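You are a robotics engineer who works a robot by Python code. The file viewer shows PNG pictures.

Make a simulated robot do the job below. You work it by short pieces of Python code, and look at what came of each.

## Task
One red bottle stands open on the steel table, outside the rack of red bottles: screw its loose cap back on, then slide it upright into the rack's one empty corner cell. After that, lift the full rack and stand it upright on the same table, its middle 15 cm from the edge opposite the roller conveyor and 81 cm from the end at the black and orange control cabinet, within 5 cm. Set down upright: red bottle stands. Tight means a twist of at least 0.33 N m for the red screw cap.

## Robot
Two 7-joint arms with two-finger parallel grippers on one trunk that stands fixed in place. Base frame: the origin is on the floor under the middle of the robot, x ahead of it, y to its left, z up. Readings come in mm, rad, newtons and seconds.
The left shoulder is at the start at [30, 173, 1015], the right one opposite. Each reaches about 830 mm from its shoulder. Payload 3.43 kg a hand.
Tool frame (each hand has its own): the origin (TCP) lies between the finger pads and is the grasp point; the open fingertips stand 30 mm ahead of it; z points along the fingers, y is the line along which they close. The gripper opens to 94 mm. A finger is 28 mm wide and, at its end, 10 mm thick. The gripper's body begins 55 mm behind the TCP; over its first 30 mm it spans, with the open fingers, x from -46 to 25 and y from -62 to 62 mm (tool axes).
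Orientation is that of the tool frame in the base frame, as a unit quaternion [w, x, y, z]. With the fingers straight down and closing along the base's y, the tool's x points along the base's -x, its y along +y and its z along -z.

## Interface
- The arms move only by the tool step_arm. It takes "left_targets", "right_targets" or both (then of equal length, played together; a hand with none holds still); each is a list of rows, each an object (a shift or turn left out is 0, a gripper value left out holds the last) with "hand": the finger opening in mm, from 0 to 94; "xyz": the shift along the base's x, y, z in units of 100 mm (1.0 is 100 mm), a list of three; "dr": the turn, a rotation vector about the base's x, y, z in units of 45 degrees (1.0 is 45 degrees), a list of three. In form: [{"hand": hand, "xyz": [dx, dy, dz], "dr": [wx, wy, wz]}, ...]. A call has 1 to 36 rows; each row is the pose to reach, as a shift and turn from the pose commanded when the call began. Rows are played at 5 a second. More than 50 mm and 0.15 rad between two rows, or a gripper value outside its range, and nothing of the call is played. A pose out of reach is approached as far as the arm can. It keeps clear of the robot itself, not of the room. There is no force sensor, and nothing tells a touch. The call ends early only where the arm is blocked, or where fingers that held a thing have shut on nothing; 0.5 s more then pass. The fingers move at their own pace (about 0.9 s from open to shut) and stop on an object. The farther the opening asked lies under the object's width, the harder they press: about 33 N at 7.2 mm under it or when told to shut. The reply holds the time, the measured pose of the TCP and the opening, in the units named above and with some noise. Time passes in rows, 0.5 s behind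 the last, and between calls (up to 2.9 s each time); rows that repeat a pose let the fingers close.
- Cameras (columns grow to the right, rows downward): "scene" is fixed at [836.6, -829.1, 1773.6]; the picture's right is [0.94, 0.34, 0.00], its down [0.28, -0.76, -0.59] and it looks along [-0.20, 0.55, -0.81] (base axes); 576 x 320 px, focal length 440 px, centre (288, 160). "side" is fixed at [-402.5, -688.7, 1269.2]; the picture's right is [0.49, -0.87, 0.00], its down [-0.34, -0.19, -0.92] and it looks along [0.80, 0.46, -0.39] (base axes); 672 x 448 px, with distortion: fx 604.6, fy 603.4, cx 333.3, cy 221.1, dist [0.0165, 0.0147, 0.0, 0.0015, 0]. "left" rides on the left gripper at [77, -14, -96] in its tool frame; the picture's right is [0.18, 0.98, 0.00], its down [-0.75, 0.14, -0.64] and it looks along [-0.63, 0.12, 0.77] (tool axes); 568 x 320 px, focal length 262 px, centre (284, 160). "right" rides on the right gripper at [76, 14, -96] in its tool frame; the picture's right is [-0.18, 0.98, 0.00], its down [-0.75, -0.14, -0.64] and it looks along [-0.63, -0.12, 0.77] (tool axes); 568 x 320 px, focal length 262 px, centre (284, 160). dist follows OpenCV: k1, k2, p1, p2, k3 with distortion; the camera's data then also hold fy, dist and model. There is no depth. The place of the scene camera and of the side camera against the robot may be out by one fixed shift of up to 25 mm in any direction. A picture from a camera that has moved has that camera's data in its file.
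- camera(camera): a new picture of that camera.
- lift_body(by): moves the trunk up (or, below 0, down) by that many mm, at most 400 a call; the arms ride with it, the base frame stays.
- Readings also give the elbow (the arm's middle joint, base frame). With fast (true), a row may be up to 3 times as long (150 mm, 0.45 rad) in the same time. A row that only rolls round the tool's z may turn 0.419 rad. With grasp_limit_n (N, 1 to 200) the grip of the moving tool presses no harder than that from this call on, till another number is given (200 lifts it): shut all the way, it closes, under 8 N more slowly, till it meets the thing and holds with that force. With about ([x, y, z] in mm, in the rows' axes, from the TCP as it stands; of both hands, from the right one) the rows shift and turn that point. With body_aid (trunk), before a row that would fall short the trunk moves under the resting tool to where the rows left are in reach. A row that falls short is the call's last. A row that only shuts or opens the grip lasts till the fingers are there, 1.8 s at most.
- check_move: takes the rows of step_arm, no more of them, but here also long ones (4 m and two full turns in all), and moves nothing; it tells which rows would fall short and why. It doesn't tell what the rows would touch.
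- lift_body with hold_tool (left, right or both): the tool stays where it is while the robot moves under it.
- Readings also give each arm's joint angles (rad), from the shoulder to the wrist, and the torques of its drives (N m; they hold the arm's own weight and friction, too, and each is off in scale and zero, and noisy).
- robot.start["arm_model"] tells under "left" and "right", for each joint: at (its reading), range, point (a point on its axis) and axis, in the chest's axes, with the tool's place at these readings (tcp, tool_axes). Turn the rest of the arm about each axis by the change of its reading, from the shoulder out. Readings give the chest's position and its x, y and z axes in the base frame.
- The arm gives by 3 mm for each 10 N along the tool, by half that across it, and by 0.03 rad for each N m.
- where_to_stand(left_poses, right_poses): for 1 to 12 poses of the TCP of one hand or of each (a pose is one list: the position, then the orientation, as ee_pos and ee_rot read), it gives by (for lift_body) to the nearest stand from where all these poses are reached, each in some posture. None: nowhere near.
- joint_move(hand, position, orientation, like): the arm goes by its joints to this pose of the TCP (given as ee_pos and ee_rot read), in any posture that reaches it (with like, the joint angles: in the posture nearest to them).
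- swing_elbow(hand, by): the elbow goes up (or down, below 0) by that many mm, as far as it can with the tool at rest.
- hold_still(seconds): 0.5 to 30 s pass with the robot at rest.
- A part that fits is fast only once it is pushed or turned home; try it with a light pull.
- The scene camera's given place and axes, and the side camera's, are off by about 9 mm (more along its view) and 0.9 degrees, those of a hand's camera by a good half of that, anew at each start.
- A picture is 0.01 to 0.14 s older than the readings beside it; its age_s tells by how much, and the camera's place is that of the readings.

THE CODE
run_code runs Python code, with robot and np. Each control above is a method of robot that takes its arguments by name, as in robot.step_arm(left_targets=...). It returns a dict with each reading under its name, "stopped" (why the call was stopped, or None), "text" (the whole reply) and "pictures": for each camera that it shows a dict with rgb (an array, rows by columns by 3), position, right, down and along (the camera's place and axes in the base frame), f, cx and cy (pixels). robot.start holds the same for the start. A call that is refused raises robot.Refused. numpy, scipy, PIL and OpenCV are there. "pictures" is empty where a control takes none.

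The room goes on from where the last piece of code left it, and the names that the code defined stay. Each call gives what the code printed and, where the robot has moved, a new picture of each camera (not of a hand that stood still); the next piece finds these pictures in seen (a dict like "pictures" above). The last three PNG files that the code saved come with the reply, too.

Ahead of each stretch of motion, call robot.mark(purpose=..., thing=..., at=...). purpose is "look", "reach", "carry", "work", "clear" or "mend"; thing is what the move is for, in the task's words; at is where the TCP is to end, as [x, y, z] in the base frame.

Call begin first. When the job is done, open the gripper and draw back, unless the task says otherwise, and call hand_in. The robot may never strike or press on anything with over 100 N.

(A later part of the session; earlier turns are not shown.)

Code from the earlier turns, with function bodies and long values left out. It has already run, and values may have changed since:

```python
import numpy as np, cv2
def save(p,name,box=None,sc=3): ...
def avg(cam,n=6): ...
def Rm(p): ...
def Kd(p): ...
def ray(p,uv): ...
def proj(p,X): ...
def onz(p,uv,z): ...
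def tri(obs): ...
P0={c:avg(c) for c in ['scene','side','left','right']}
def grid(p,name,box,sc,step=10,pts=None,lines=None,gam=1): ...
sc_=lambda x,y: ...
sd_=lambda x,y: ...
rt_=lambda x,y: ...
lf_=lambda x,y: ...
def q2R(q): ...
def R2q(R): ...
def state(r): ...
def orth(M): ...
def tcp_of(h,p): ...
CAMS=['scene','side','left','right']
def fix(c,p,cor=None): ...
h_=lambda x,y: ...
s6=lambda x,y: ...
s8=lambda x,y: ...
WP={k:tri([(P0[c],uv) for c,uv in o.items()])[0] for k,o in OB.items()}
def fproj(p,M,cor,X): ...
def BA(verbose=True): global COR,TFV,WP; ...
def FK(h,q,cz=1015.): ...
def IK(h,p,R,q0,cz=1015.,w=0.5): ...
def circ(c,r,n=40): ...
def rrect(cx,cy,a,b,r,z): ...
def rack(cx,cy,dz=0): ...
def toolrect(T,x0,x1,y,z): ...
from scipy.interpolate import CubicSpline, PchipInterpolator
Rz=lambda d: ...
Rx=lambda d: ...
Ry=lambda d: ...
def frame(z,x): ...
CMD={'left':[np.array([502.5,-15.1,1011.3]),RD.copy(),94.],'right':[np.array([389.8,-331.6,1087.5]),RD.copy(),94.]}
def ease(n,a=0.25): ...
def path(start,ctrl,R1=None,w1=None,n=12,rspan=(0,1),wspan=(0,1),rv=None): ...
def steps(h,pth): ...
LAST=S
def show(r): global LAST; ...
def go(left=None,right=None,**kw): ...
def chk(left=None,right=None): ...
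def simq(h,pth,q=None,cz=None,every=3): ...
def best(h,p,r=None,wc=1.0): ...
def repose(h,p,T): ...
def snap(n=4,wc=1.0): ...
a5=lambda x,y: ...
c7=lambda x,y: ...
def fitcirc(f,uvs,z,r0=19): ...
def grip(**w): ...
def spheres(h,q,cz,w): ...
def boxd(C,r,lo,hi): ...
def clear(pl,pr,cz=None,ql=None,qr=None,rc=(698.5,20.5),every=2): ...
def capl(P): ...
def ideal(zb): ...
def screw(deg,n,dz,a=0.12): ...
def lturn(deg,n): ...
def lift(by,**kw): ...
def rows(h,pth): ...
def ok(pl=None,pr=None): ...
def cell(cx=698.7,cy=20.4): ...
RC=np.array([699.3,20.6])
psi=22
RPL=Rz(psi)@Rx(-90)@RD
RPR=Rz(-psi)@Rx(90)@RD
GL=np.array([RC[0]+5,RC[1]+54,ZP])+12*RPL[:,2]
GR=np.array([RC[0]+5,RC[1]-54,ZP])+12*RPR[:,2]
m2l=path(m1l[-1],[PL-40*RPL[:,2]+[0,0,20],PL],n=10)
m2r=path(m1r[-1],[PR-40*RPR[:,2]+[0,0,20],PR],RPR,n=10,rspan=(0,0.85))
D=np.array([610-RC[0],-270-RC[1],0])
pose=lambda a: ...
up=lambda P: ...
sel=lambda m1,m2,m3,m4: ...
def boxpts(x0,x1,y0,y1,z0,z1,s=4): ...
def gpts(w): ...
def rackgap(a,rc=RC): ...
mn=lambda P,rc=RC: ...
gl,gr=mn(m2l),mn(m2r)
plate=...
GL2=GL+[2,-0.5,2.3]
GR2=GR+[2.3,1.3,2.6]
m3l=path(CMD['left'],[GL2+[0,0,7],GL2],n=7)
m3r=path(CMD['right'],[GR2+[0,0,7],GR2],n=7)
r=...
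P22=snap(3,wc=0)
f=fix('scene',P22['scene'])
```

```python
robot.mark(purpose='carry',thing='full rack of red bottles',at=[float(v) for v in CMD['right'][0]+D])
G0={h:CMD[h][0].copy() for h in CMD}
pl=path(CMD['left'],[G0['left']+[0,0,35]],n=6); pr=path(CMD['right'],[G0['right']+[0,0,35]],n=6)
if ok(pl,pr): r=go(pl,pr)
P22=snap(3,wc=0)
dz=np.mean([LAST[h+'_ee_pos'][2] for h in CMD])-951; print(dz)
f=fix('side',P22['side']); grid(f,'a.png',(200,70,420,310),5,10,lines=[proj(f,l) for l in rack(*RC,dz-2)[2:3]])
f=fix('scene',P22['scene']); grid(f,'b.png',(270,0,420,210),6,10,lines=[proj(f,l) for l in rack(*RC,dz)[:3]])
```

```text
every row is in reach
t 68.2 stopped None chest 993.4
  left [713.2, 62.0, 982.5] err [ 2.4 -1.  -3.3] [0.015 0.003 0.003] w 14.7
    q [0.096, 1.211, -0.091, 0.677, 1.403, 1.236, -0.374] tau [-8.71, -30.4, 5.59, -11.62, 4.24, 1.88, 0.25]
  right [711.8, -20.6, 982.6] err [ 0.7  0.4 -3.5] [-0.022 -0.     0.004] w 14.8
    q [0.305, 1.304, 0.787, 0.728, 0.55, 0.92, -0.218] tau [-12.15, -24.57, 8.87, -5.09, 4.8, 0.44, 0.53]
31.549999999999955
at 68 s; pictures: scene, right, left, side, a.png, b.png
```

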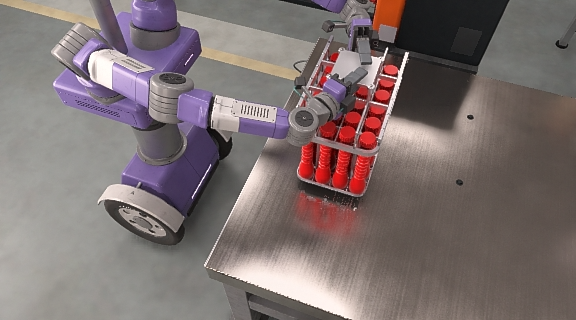

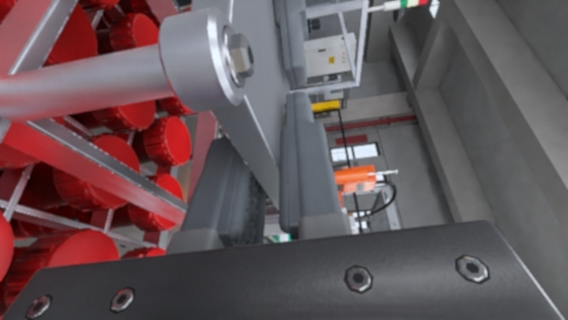

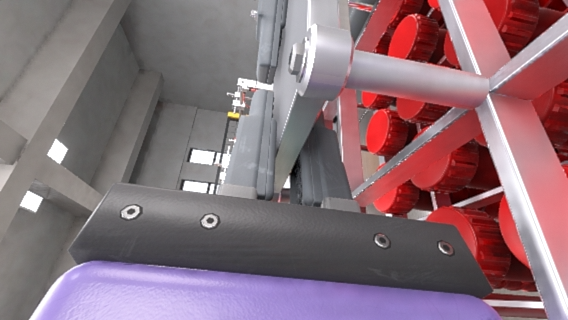

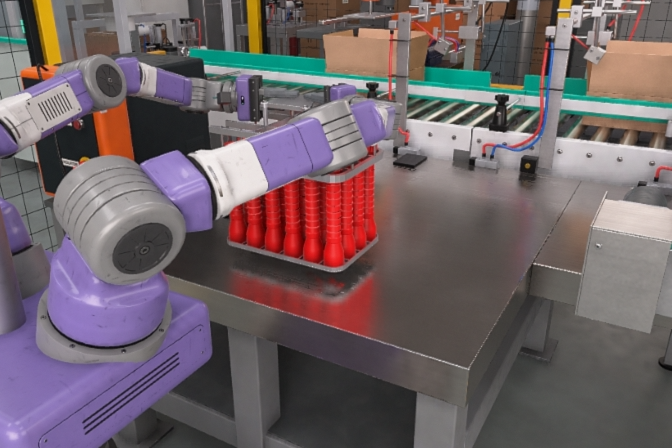

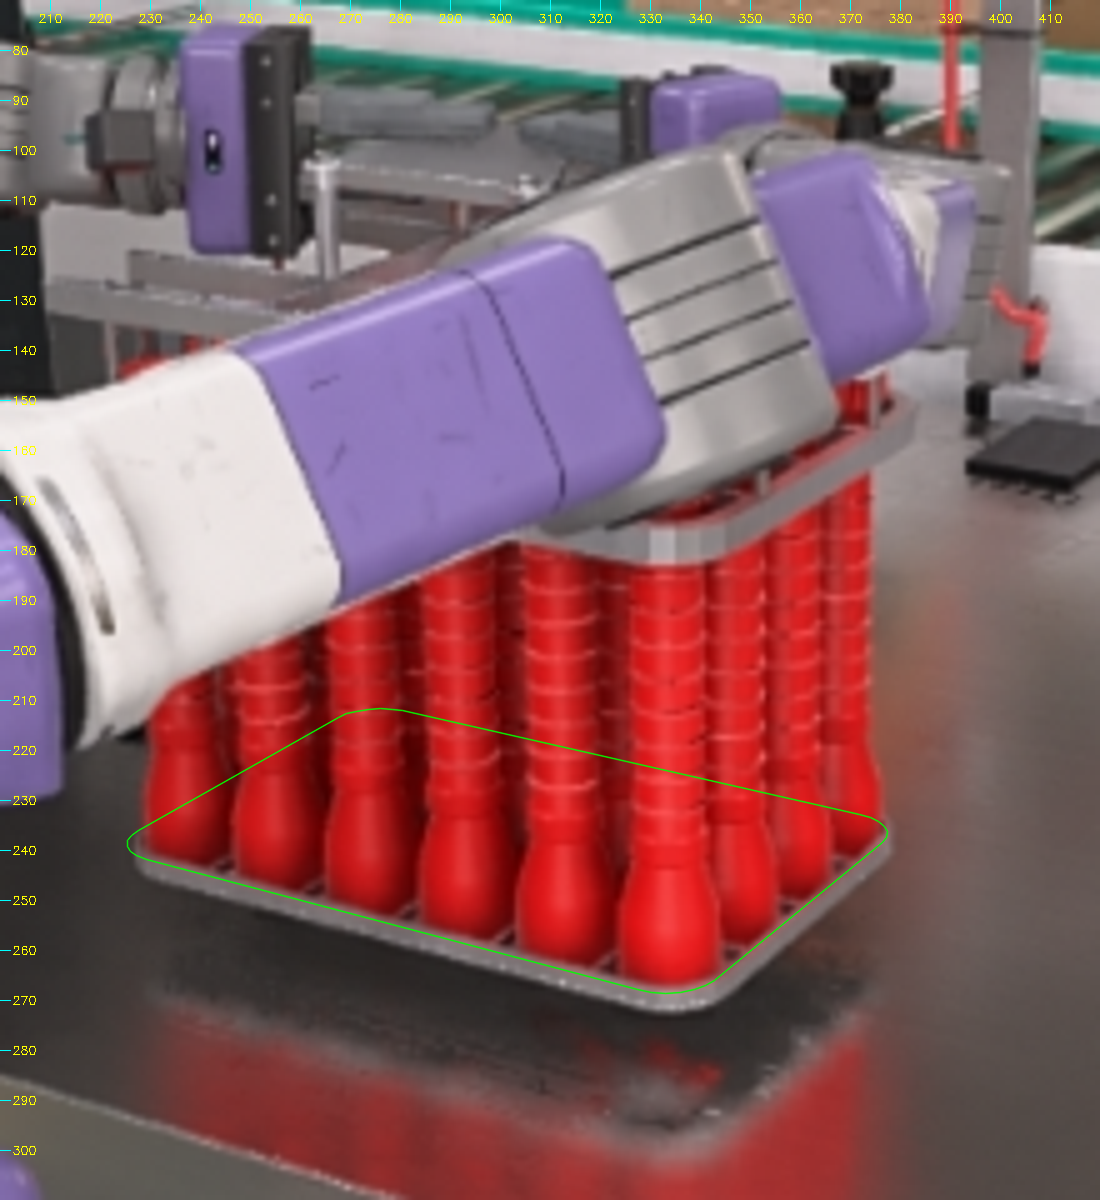

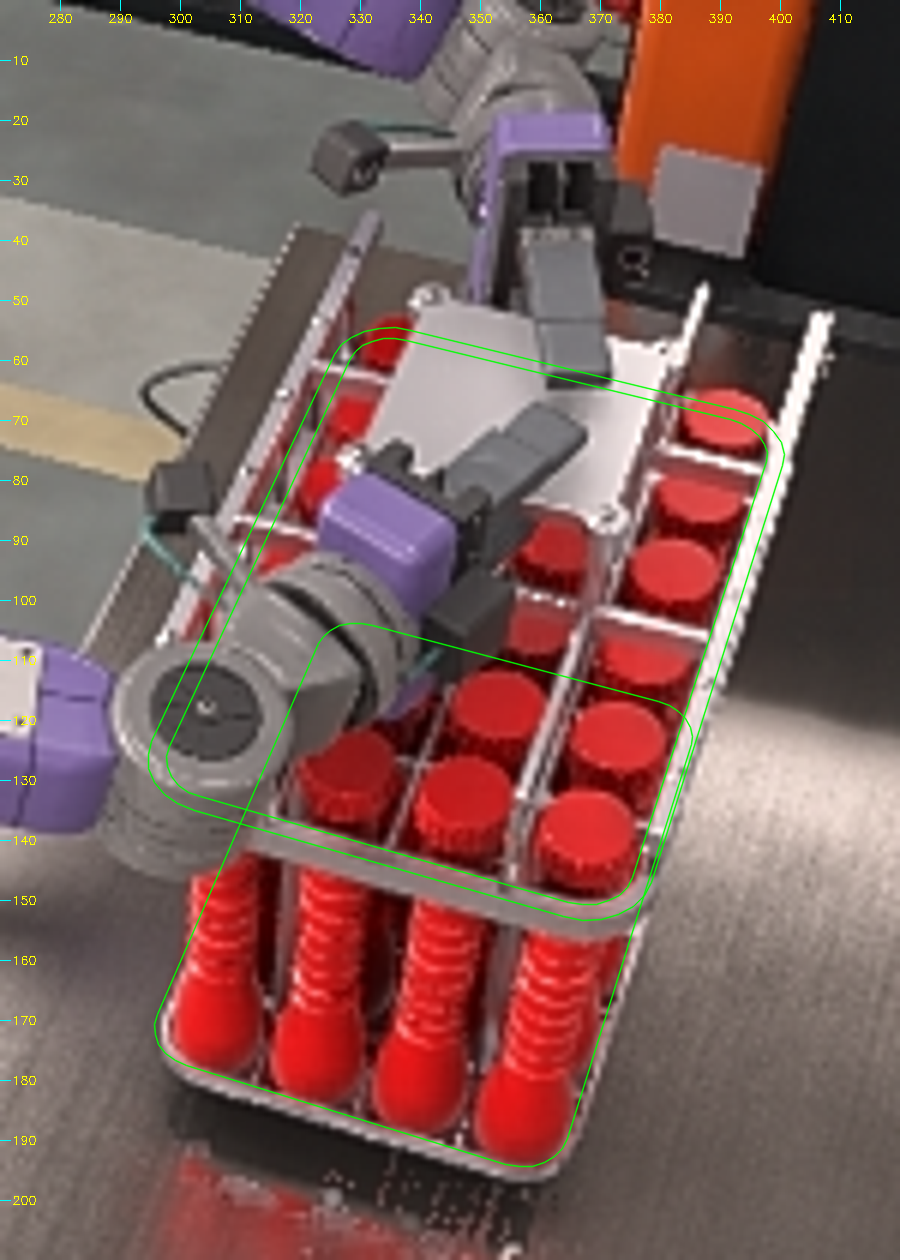

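```python
F={c:fix(c,P0[c]) for c in CAMS}; zt=619.5
ends=[onz(F['scene'],sc_(315,60),zt),onz(F['scene'],sc_(560,114),zt),onz(F['left'],(1475/2.6,190/2.6),zt),onz(F['left'],(1180/2.6,520/2.6),zt)]
edge=[onz(F['left'],(1130/2.6,2/2.6),zt),onz(F['right'],rt_(950,7),zt),onz(F['side'],(290,313.3),zt),WP['tcorner']]
print(np.array(ends).round(1),np.array(edge).round(1))
YE=np.median(np.array(ends)[:,1]); XE=np.median(np.array(edge)[:,0])-1
GOAL=np.array([XE+150,YE-810]); D=np.array([*(GOAL-RC),0]); print(GOAL,D)
pl=path(CMD['left'],[G0['left']+0.1*D+[0,0,70],G0['left']+D+[0,0,75],G0['left']+D+[0,0,14]],n=22)
pr=[[a[0]-G0['left']+G0['right'],RPR,CMD['right'][2]] for a in pl]
print(steps('left',pl),steps('right',pr))
if np.linalg.norm(GOAL-[610,-270])<12 and ok(pl,pr):
    robot.mark(purpose='carry',thing='full rack of red bottles',at=[float(v) for v in G0['right']+D])
    r=go(pl,pr)
    P23=snap(3,wc=0)
    dz=np.mean([LAST[h+'_ee_pos'][2] for h in CMD])-951; print(dz)
    f=fix('side',P23['side']); grid(f,'a.png',(270,100,520,360),4,10,lines=[proj(f,l) for l in rack(*GOAL,dz-2)[2:3]])
    f=fix('scene',P23['scene']); grid(f,'b.png',(200,80,380,290),5,10,lines=[proj(f,l) for l in rack(*GOAL,dz)[:3]])
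```

```text
[[458.7 541.4 619.5]
 [582.9 544.4 619.5]
 [523.6 538.7 619.5]
 [897.4 545.9 619.5]] [[ 460.8  223.8  619.5]
 [ 460.3  -52.4  619.5]
 [ 459.6 -104.8  619.5]
 [ 461.9 -467.4  618.8]]
[ 609.531 -267.068] [ -89.769 -287.668    0.   ]
(np.float64(19.5), 0.0) (np.float64(19.5), 0.0)
every row is in reach
t 72.8 stopped None chest 989.9
  left [622.1, -225.6, 962.3] err [ 1.1 -0.9 -2.5] [ 0.021 -0.002  0.   ] w 14.7
    q [-0.298, 1.176, 0.098, 1.182, 1.829, 0.75, -0.946] tau [-8.86, -29.73, 7.77, -11.61, 2.17, 4.1, 0.39]
  right [622.1, -309.0, 961.5] err [ 0.8 -0.4 -3.6] [-0.013 -0.     0.003] w 14.7
    q [0.778, 1.182, 0.775, 0.686, 0.536, 1.445, -0.234] tau [-10.48, -23.45, 8.18, -4.1, 5.8, 0.27, 0.56]
10.899999999999977
at 73 s; pictures: scene, right, left, side, a.png, b.png
```

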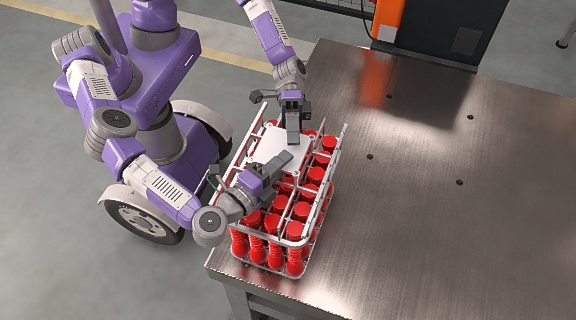

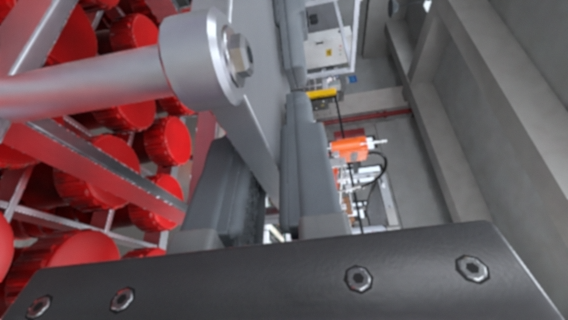

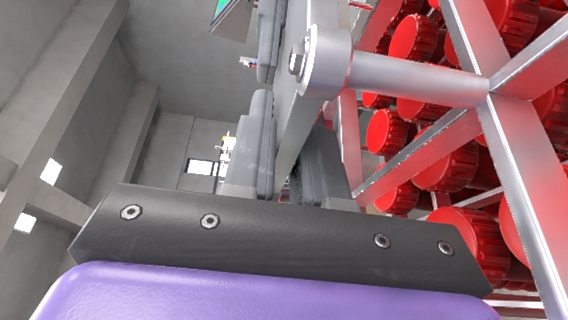

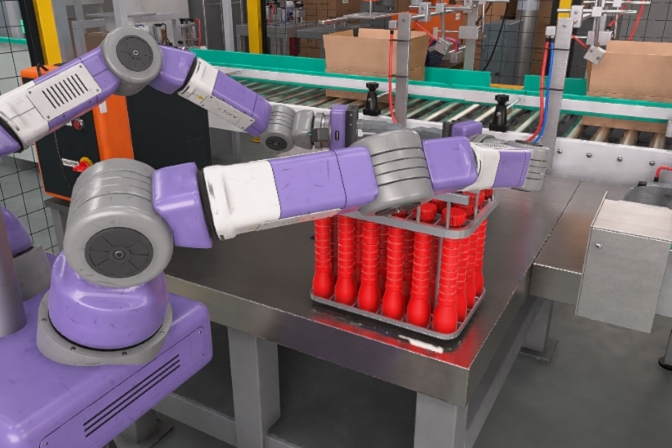

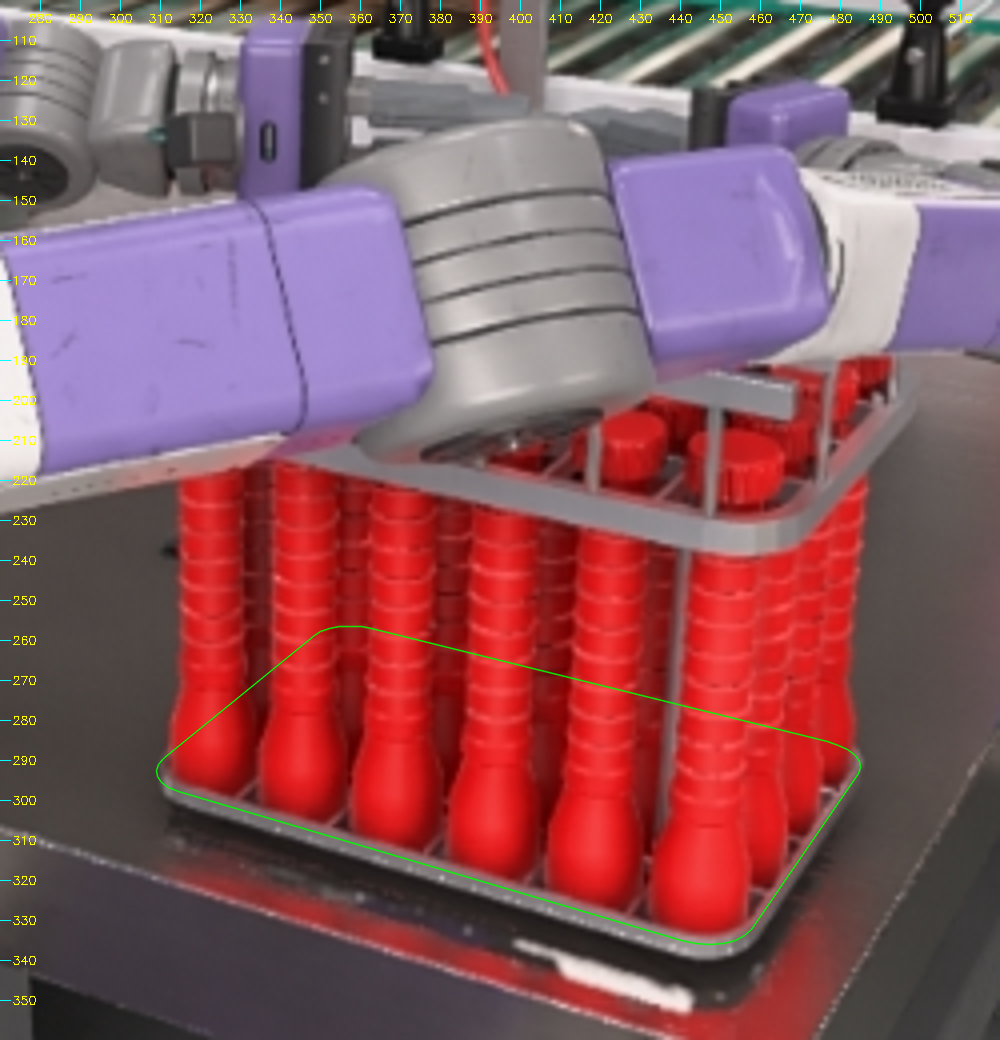

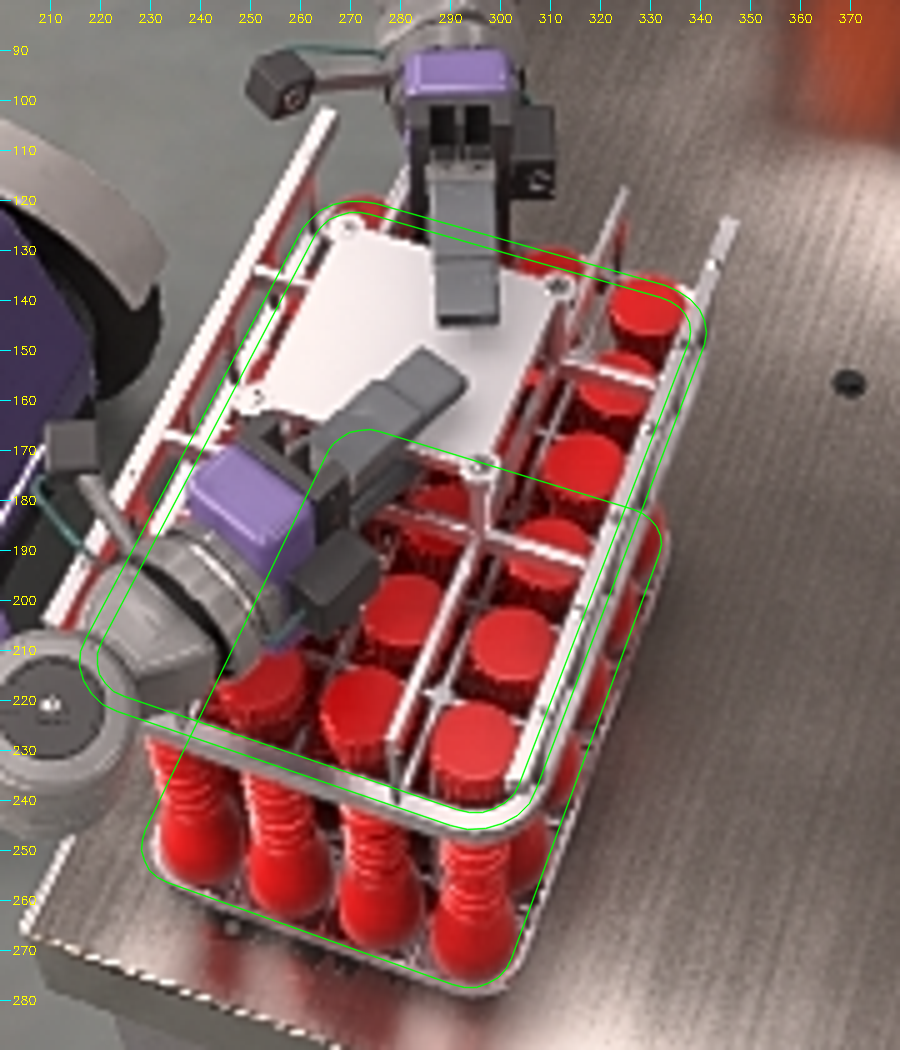

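```python
pl=path(CMD['left'],[G0['left']+D+[0,0,0.0]],n=5); pr=[[a[0]-G0['left']+G0['right'],RPR,CMD['right'][2]] for a in pl]
if ok(pl,pr): r=go(pl,pr)
sl=[CMD['left'][0],RPL,42.]; sr=[CMD['right'][0],RPR,42.]
print(rackgap(sl,GOAL),rackgap(sr,GOAL))
def retreat(s,sg,psi1,end,n=16):
    p0,R0,w=s; ax=Rz(sg*(psi1-psi)*0.25)@R0[:,2]
    K=np.array([p0,p0-8*ax+[0,0,6],p0-30*ax+[0,0,8],p0-55*ax+[0,0,9],p0-85*ax+[0,0,22],end])
    u=np.r_[0,np.cumsum(np.linalg.norm(np.diff(K,axis=0),axis=1))]; u/=u[-1]; sp=PchipInterpolator(u,K)
    return [[sp(t),Rz(sg*(psi1-psi)*t)@R0,w+(80-w)*np.clip((t-0.7)/0.3,0,1)] for t in ease(n,0.3)]
xl=retreat(sl,1,40,np.array([510,-70,1040.])); xr=retreat(sr,-1,58,np.array([470,-440,1040.]))
print(steps('left',xl),steps('right',xr)); print(mn(xl,GOAL)); print(mn(xr,GOAL))
for a,b in list(zip(xl,xr))[:8]: print(a[0].round(),min(rackgap(a,GOAL).items(),key=lambda x:x[1]),b[0].round(),min(rackgap(b,GOAL).items(),key=lambda x:x[1]))
simq('right',xr,every=2); ok(xl,xr)
```

```text
every row is in reach
t 74.1 stopped None chest 990.2
  left [622.9, -226.7, 952.5] err [ 1.9 -2.   1.7] [ 0.017 -0.001  0.002] w 14.7
    q [-0.29, 1.199, 0.099, 1.173, 1.834, 0.759, -0.962] tau [-8.59, -25.27, 6.63, -9.01, 1.45, 3.45, 0.2]
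  right [622.2, -307.8, 950.6] err [ 0.9  0.8 -0.5] [-0.016  0.     0.003] w 14.7
    q [0.775, 1.203, 0.766, 0.668, 0.532, 1.452, -0.244] tau [-8.74, -19.1, 6.09, -3.15, 4.01, 0.46, 0.5]
{'bar0': 37.6, 'bar1': 2.3, 'bar2': 21.1, 'x1': 61.3, 'x2': 8.5, 'plate': 13.7, 'post': 18.0} {'bar0': 37.8, 'bar1': 2.6, 'bar2': 21.1, 'x1': 8.8, 'x2': 60.6, 'plate': 13.4, 'post': 18.1}
(np.float64(19.8), 0.028) (np.float64(20.8), 0.056)
{'bar0': 25.9, 'bar1': 1.8, 'bar2': 22.6, 'x1': 63.0, 'x2': 10.0, 'plate': 5.1, 'post': 18.1}
{'bar0': 15.0, 'bar1': 2.0, 'bar2': 22.8, 'x1': 10.4, 'x2': 62.4, 'plate': 4.6, 'post': 18.3}
[ 620. -223.  952.] ('bar1', 1.8) [ 621. -310.  953.] ('bar1', 2.0)
[ 618. -219.  956.] ('bar1', 4.9) [ 618. -314.  957.] ('bar1', 5.4)
[ 614. -211.  958.] ('bar1', 6.6) [ 613. -323.  958.] ('plate', 6.2)
[ 608. -198.  959.] ('plate', 5.7) [ 605. -336.  959.] ('plate', 5.3)
[ 599. -181.  959.] ('plate', 5.1) [ 595. -353.  960.] ('plate', 4.6)
[ 591. -165.  963.] ('bar1', 11.3) [ 585. -370.  965.] ('bar1', 13.5)
[ 584. -149.  972.] ('bar1', 20.9) [ 575. -384.  975.] ('bar0', 21.4)
[ 574. -135.  981.] ('bar0', 32.5) [ 563. -396.  984.] ('bar0', 29.4)
0 [ 621. -310.  953.] [ 0.78  1.21  0.77  0.67  0.54  1.45 -0.24] 0.0 elb [ 268. -394. 1007.] wr [ 543. -500.  953.]
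2 [ 613. -323.  958.] [ 0.85  1.15  0.79  0.79  0.56  1.38 -0.27] 0.0 elb [ 250. -410. 1020.] wr [ 526. -509.  958.]
4 [ 595. -353.  960.] [ 0.97  1.07  0.81  0.95  0.61  1.28 -0.33] 0.0 elb [ 218. -434. 1036.] wr [ 491. -529.  960.]
6 [ 575. -384.  975.] [ 1.1   0.98  0.84  1.11  0.67  1.19 -0.37] 0.0 elb [ 181. -452. 1059.] wr [ 452. -548.  975.]
8 [ 549. -407.  993.] [ 1.24  0.87  0.9   1.29  0.76  1.09 -0.44] 0.0 elb [ 140. -462. 1087.] wr [ 409. -556.  993.]
10 [ 519. -426. 1012.] [ 1.4   0.76  0.96  1.46  0.86  1.01 -0.51] 0.0 elb [  98. -464. 1118.] wr [ 362. -559. 1012.]
12 [ 489. -437. 1030.] [ 1.56  0.66  1.04  1.61  0.97  0.96 -0.58] 0.0 elb [  62. -456. 1146.] wr [ 321. -554. 1030.]
14 [ 472. -440. 1039.] [ 1.65  0.61  1.08  1.69  1.04  0.94 -0.63] 0.0 elb [  45. -448. 1161.] wr [ 299. -549. 1039.]
15 [ 470. -440. 1040.] [ 1.67  0.6   1.09  1.7   1.05  0.94 -0.63] 0.0 elb [  43. -447. 1164.] wr [ 296. -549. 1040.]
every row is in reach
at 74 s; pictures: scene, right, left, side
```

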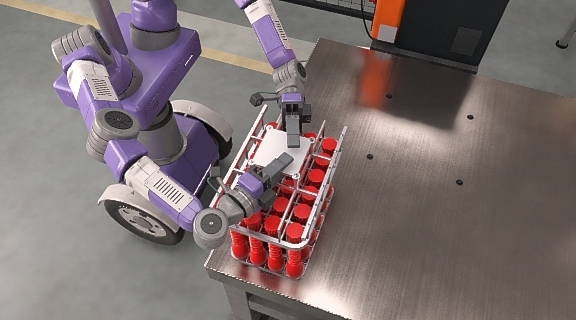

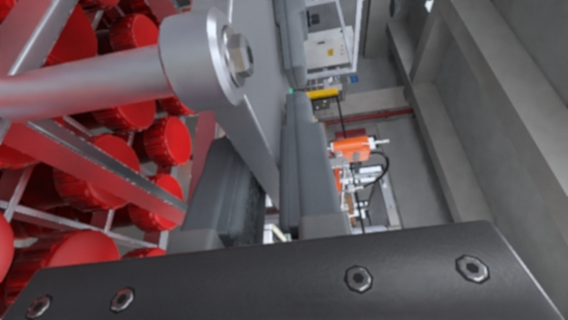

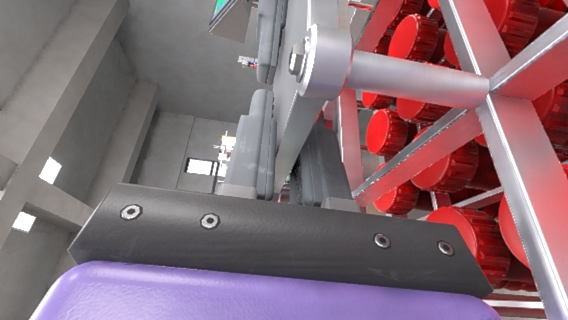

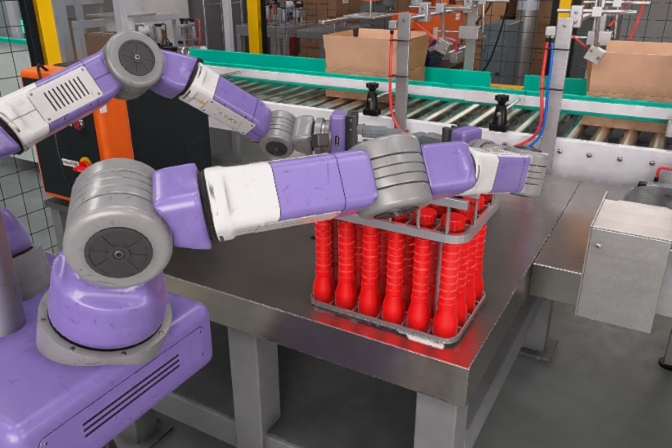

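```python
robot.mark(purpose='clear',thing='full rack of red bottles',at=[470,-440,1040])
r=grip(left=42,right=42)
ez=[r[h+'_ee_pos'][2]-CMD[h][0][2] for h in CMD]
if min(r['left_width'],r['right_width'])>39 and max(ez)<3.2 and ok(xl,xr):
    r=go(xl,xr)
P24=snap(4)
f=fix('side',P24['side']); grid(f,'a.png',(270,100,520,380),4,10,lines=[proj(f,l) for l in rack(*GOAL,-2)[2:3]])
f=fix('scene',P24['scene']); grid(f,'b.png',(195,80,380,295),6,10,pts=proj(f,[[GOAL[0]+a*52.5,GOAL[1]+b*52.5,956] for a in(-1,1) for b in(-1,1)]))
```

```text
t 75.1 stopped None chest 990.8
  left [620.0, -224.7, 952.0] err [-1.  -0.   1.2] [ 0.001 -0.003  0.   ] w 41.6
    q [-0.284, 1.206, 0.106, 1.173, 1.847, 0.77, -0.976] tau [-5.91, -17.78, 2.68, -5.46, 0.2, 0.61, 0.01]
  right [621.7, -308.6, 951.9] err [0.4 0.  0.8] [-0.001  0.003  0.003] w 42.1
    q [0.771, 1.213, 0.768, 0.651, 0.538, 1.463, -0.236] tau [-6.87, -14.57, 2.99, -2.01, 0.81, 0.34, 0.04]
every row is in reach
t 78.8 stopped None chest 991.3
  left [509.3, -69.4, 1039.8] err [-0.7  0.6 -0.2] [ 0.001  0.    -0.002] w 79.1
    q [-0.19, 0.52, 0.096, 2.133, 2.423, 0.88, -1.511] tau [-4.25, -12.27, 2.99, -5.0, 0.05, 1.15, 0.01]
  right [468.7, -440.2, 1039.1] err [-1.3 -0.2 -0.9] [-0.002 -0.006 -0.   ] w 78.9
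    q [1.684, 0.625, 1.122, 1.702, 1.021, 0.923, -0.628] tau [-3.1, -10.84, 4.29, -3.14, 0.74, 0.54, 0.05]
at 79 s; pictures: scene, right, left, side, a.png, b.png
```

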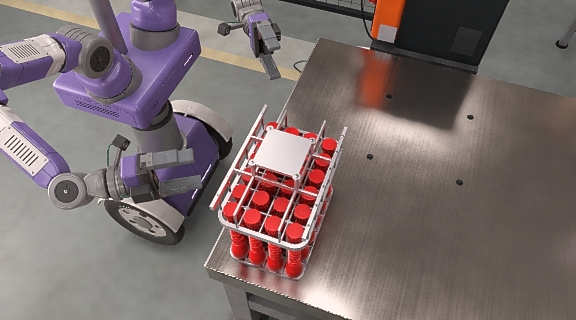

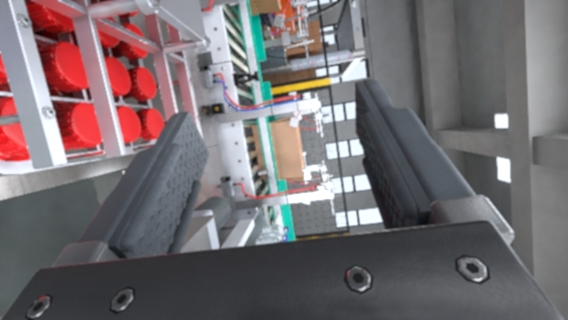

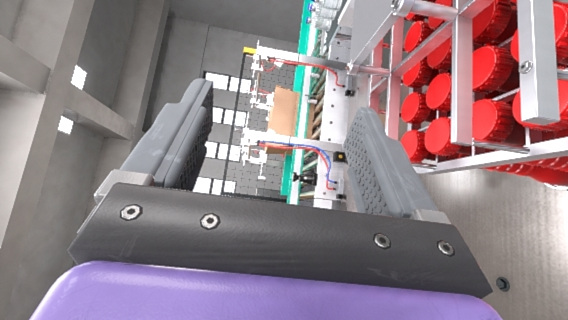

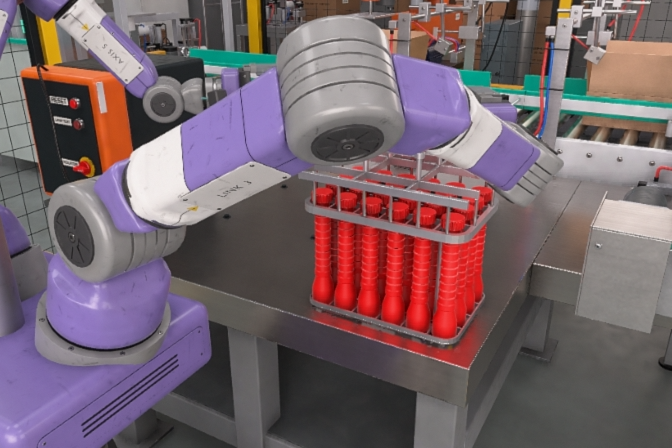

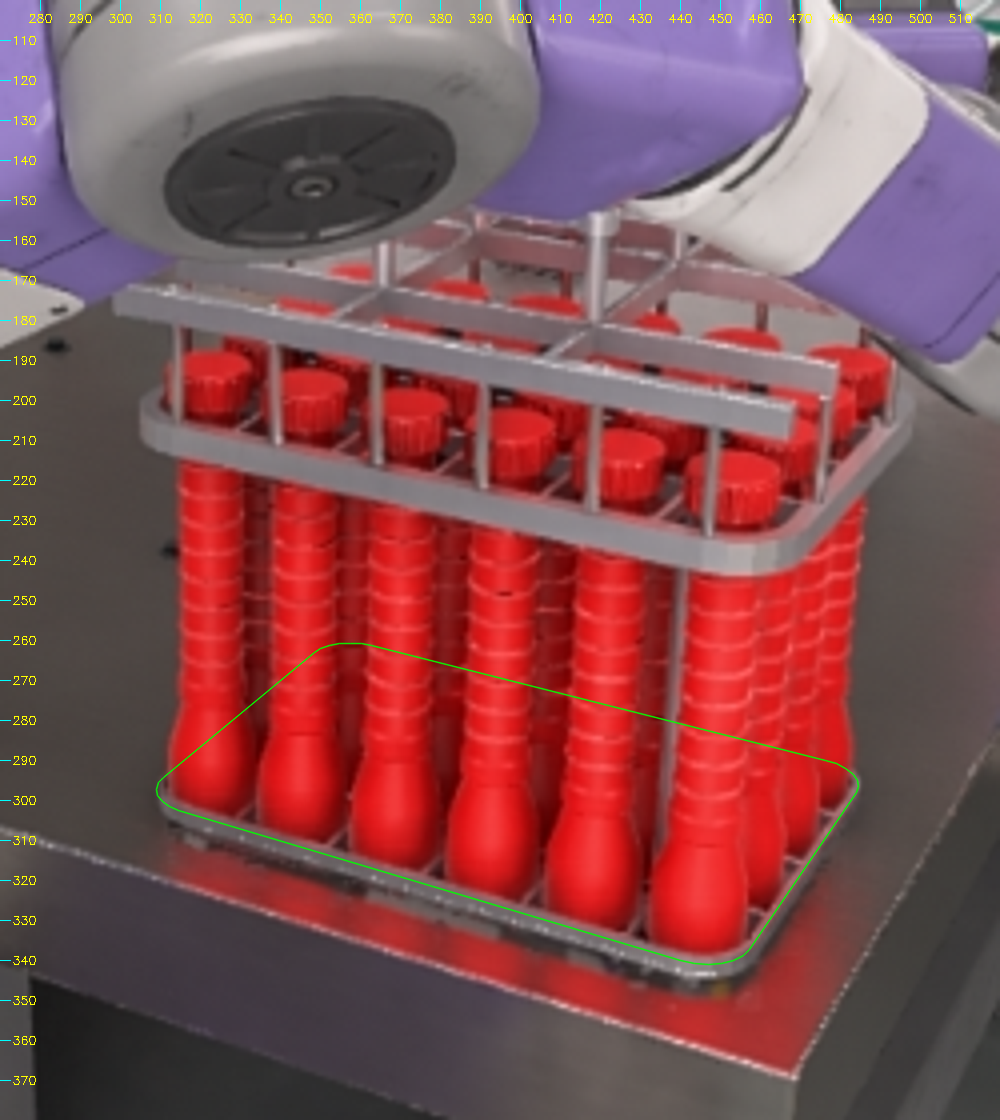

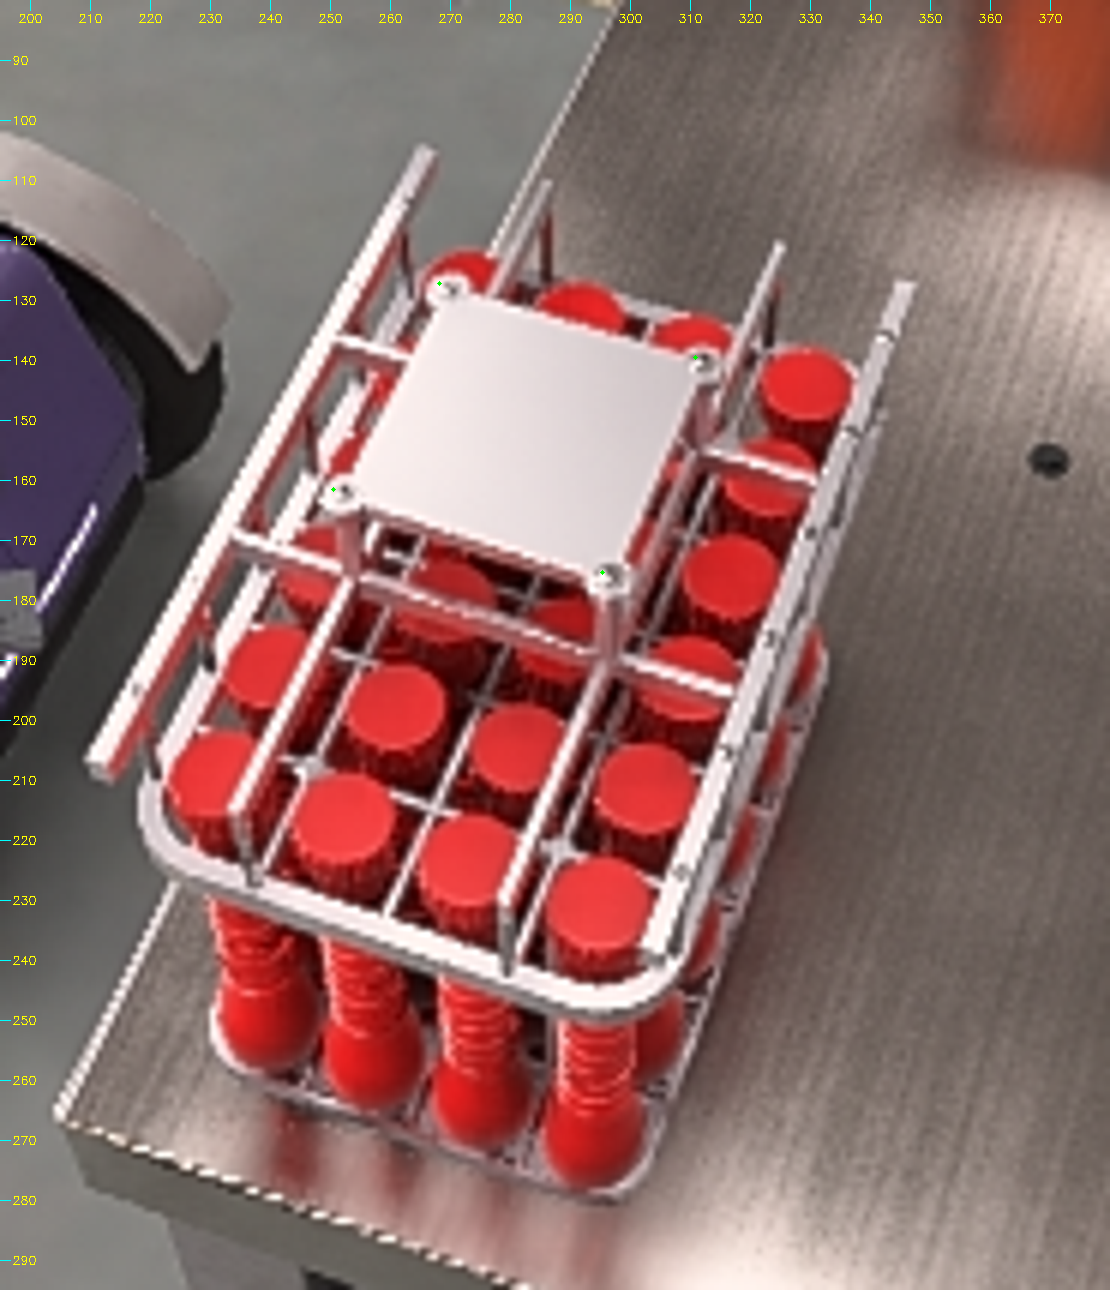

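```python
f=fix('scene',P24['scene'])
C=np.mean([onz(f,(195+x/6,80+y/6),956) for x,y in [(448,289),(702,363),(341,493),(608,577)]],0)
print(C,'from near edge',C[0]-XE,'from cabinet end',YE-C[1])
print(min(rackgap(CMD['left'],GOAL).values()),min(rackgap(CMD['right'],GOAL).values()))
```

```text
[ 612.687 -268.223  956.   ] from near edge 153.15587544267817 from cabinet end 811.1545033532515
79.4 80.1
at 79 s; pictures: none, as the robot has not moved
```

Request:
hand_in()

```text
Handed in.
```

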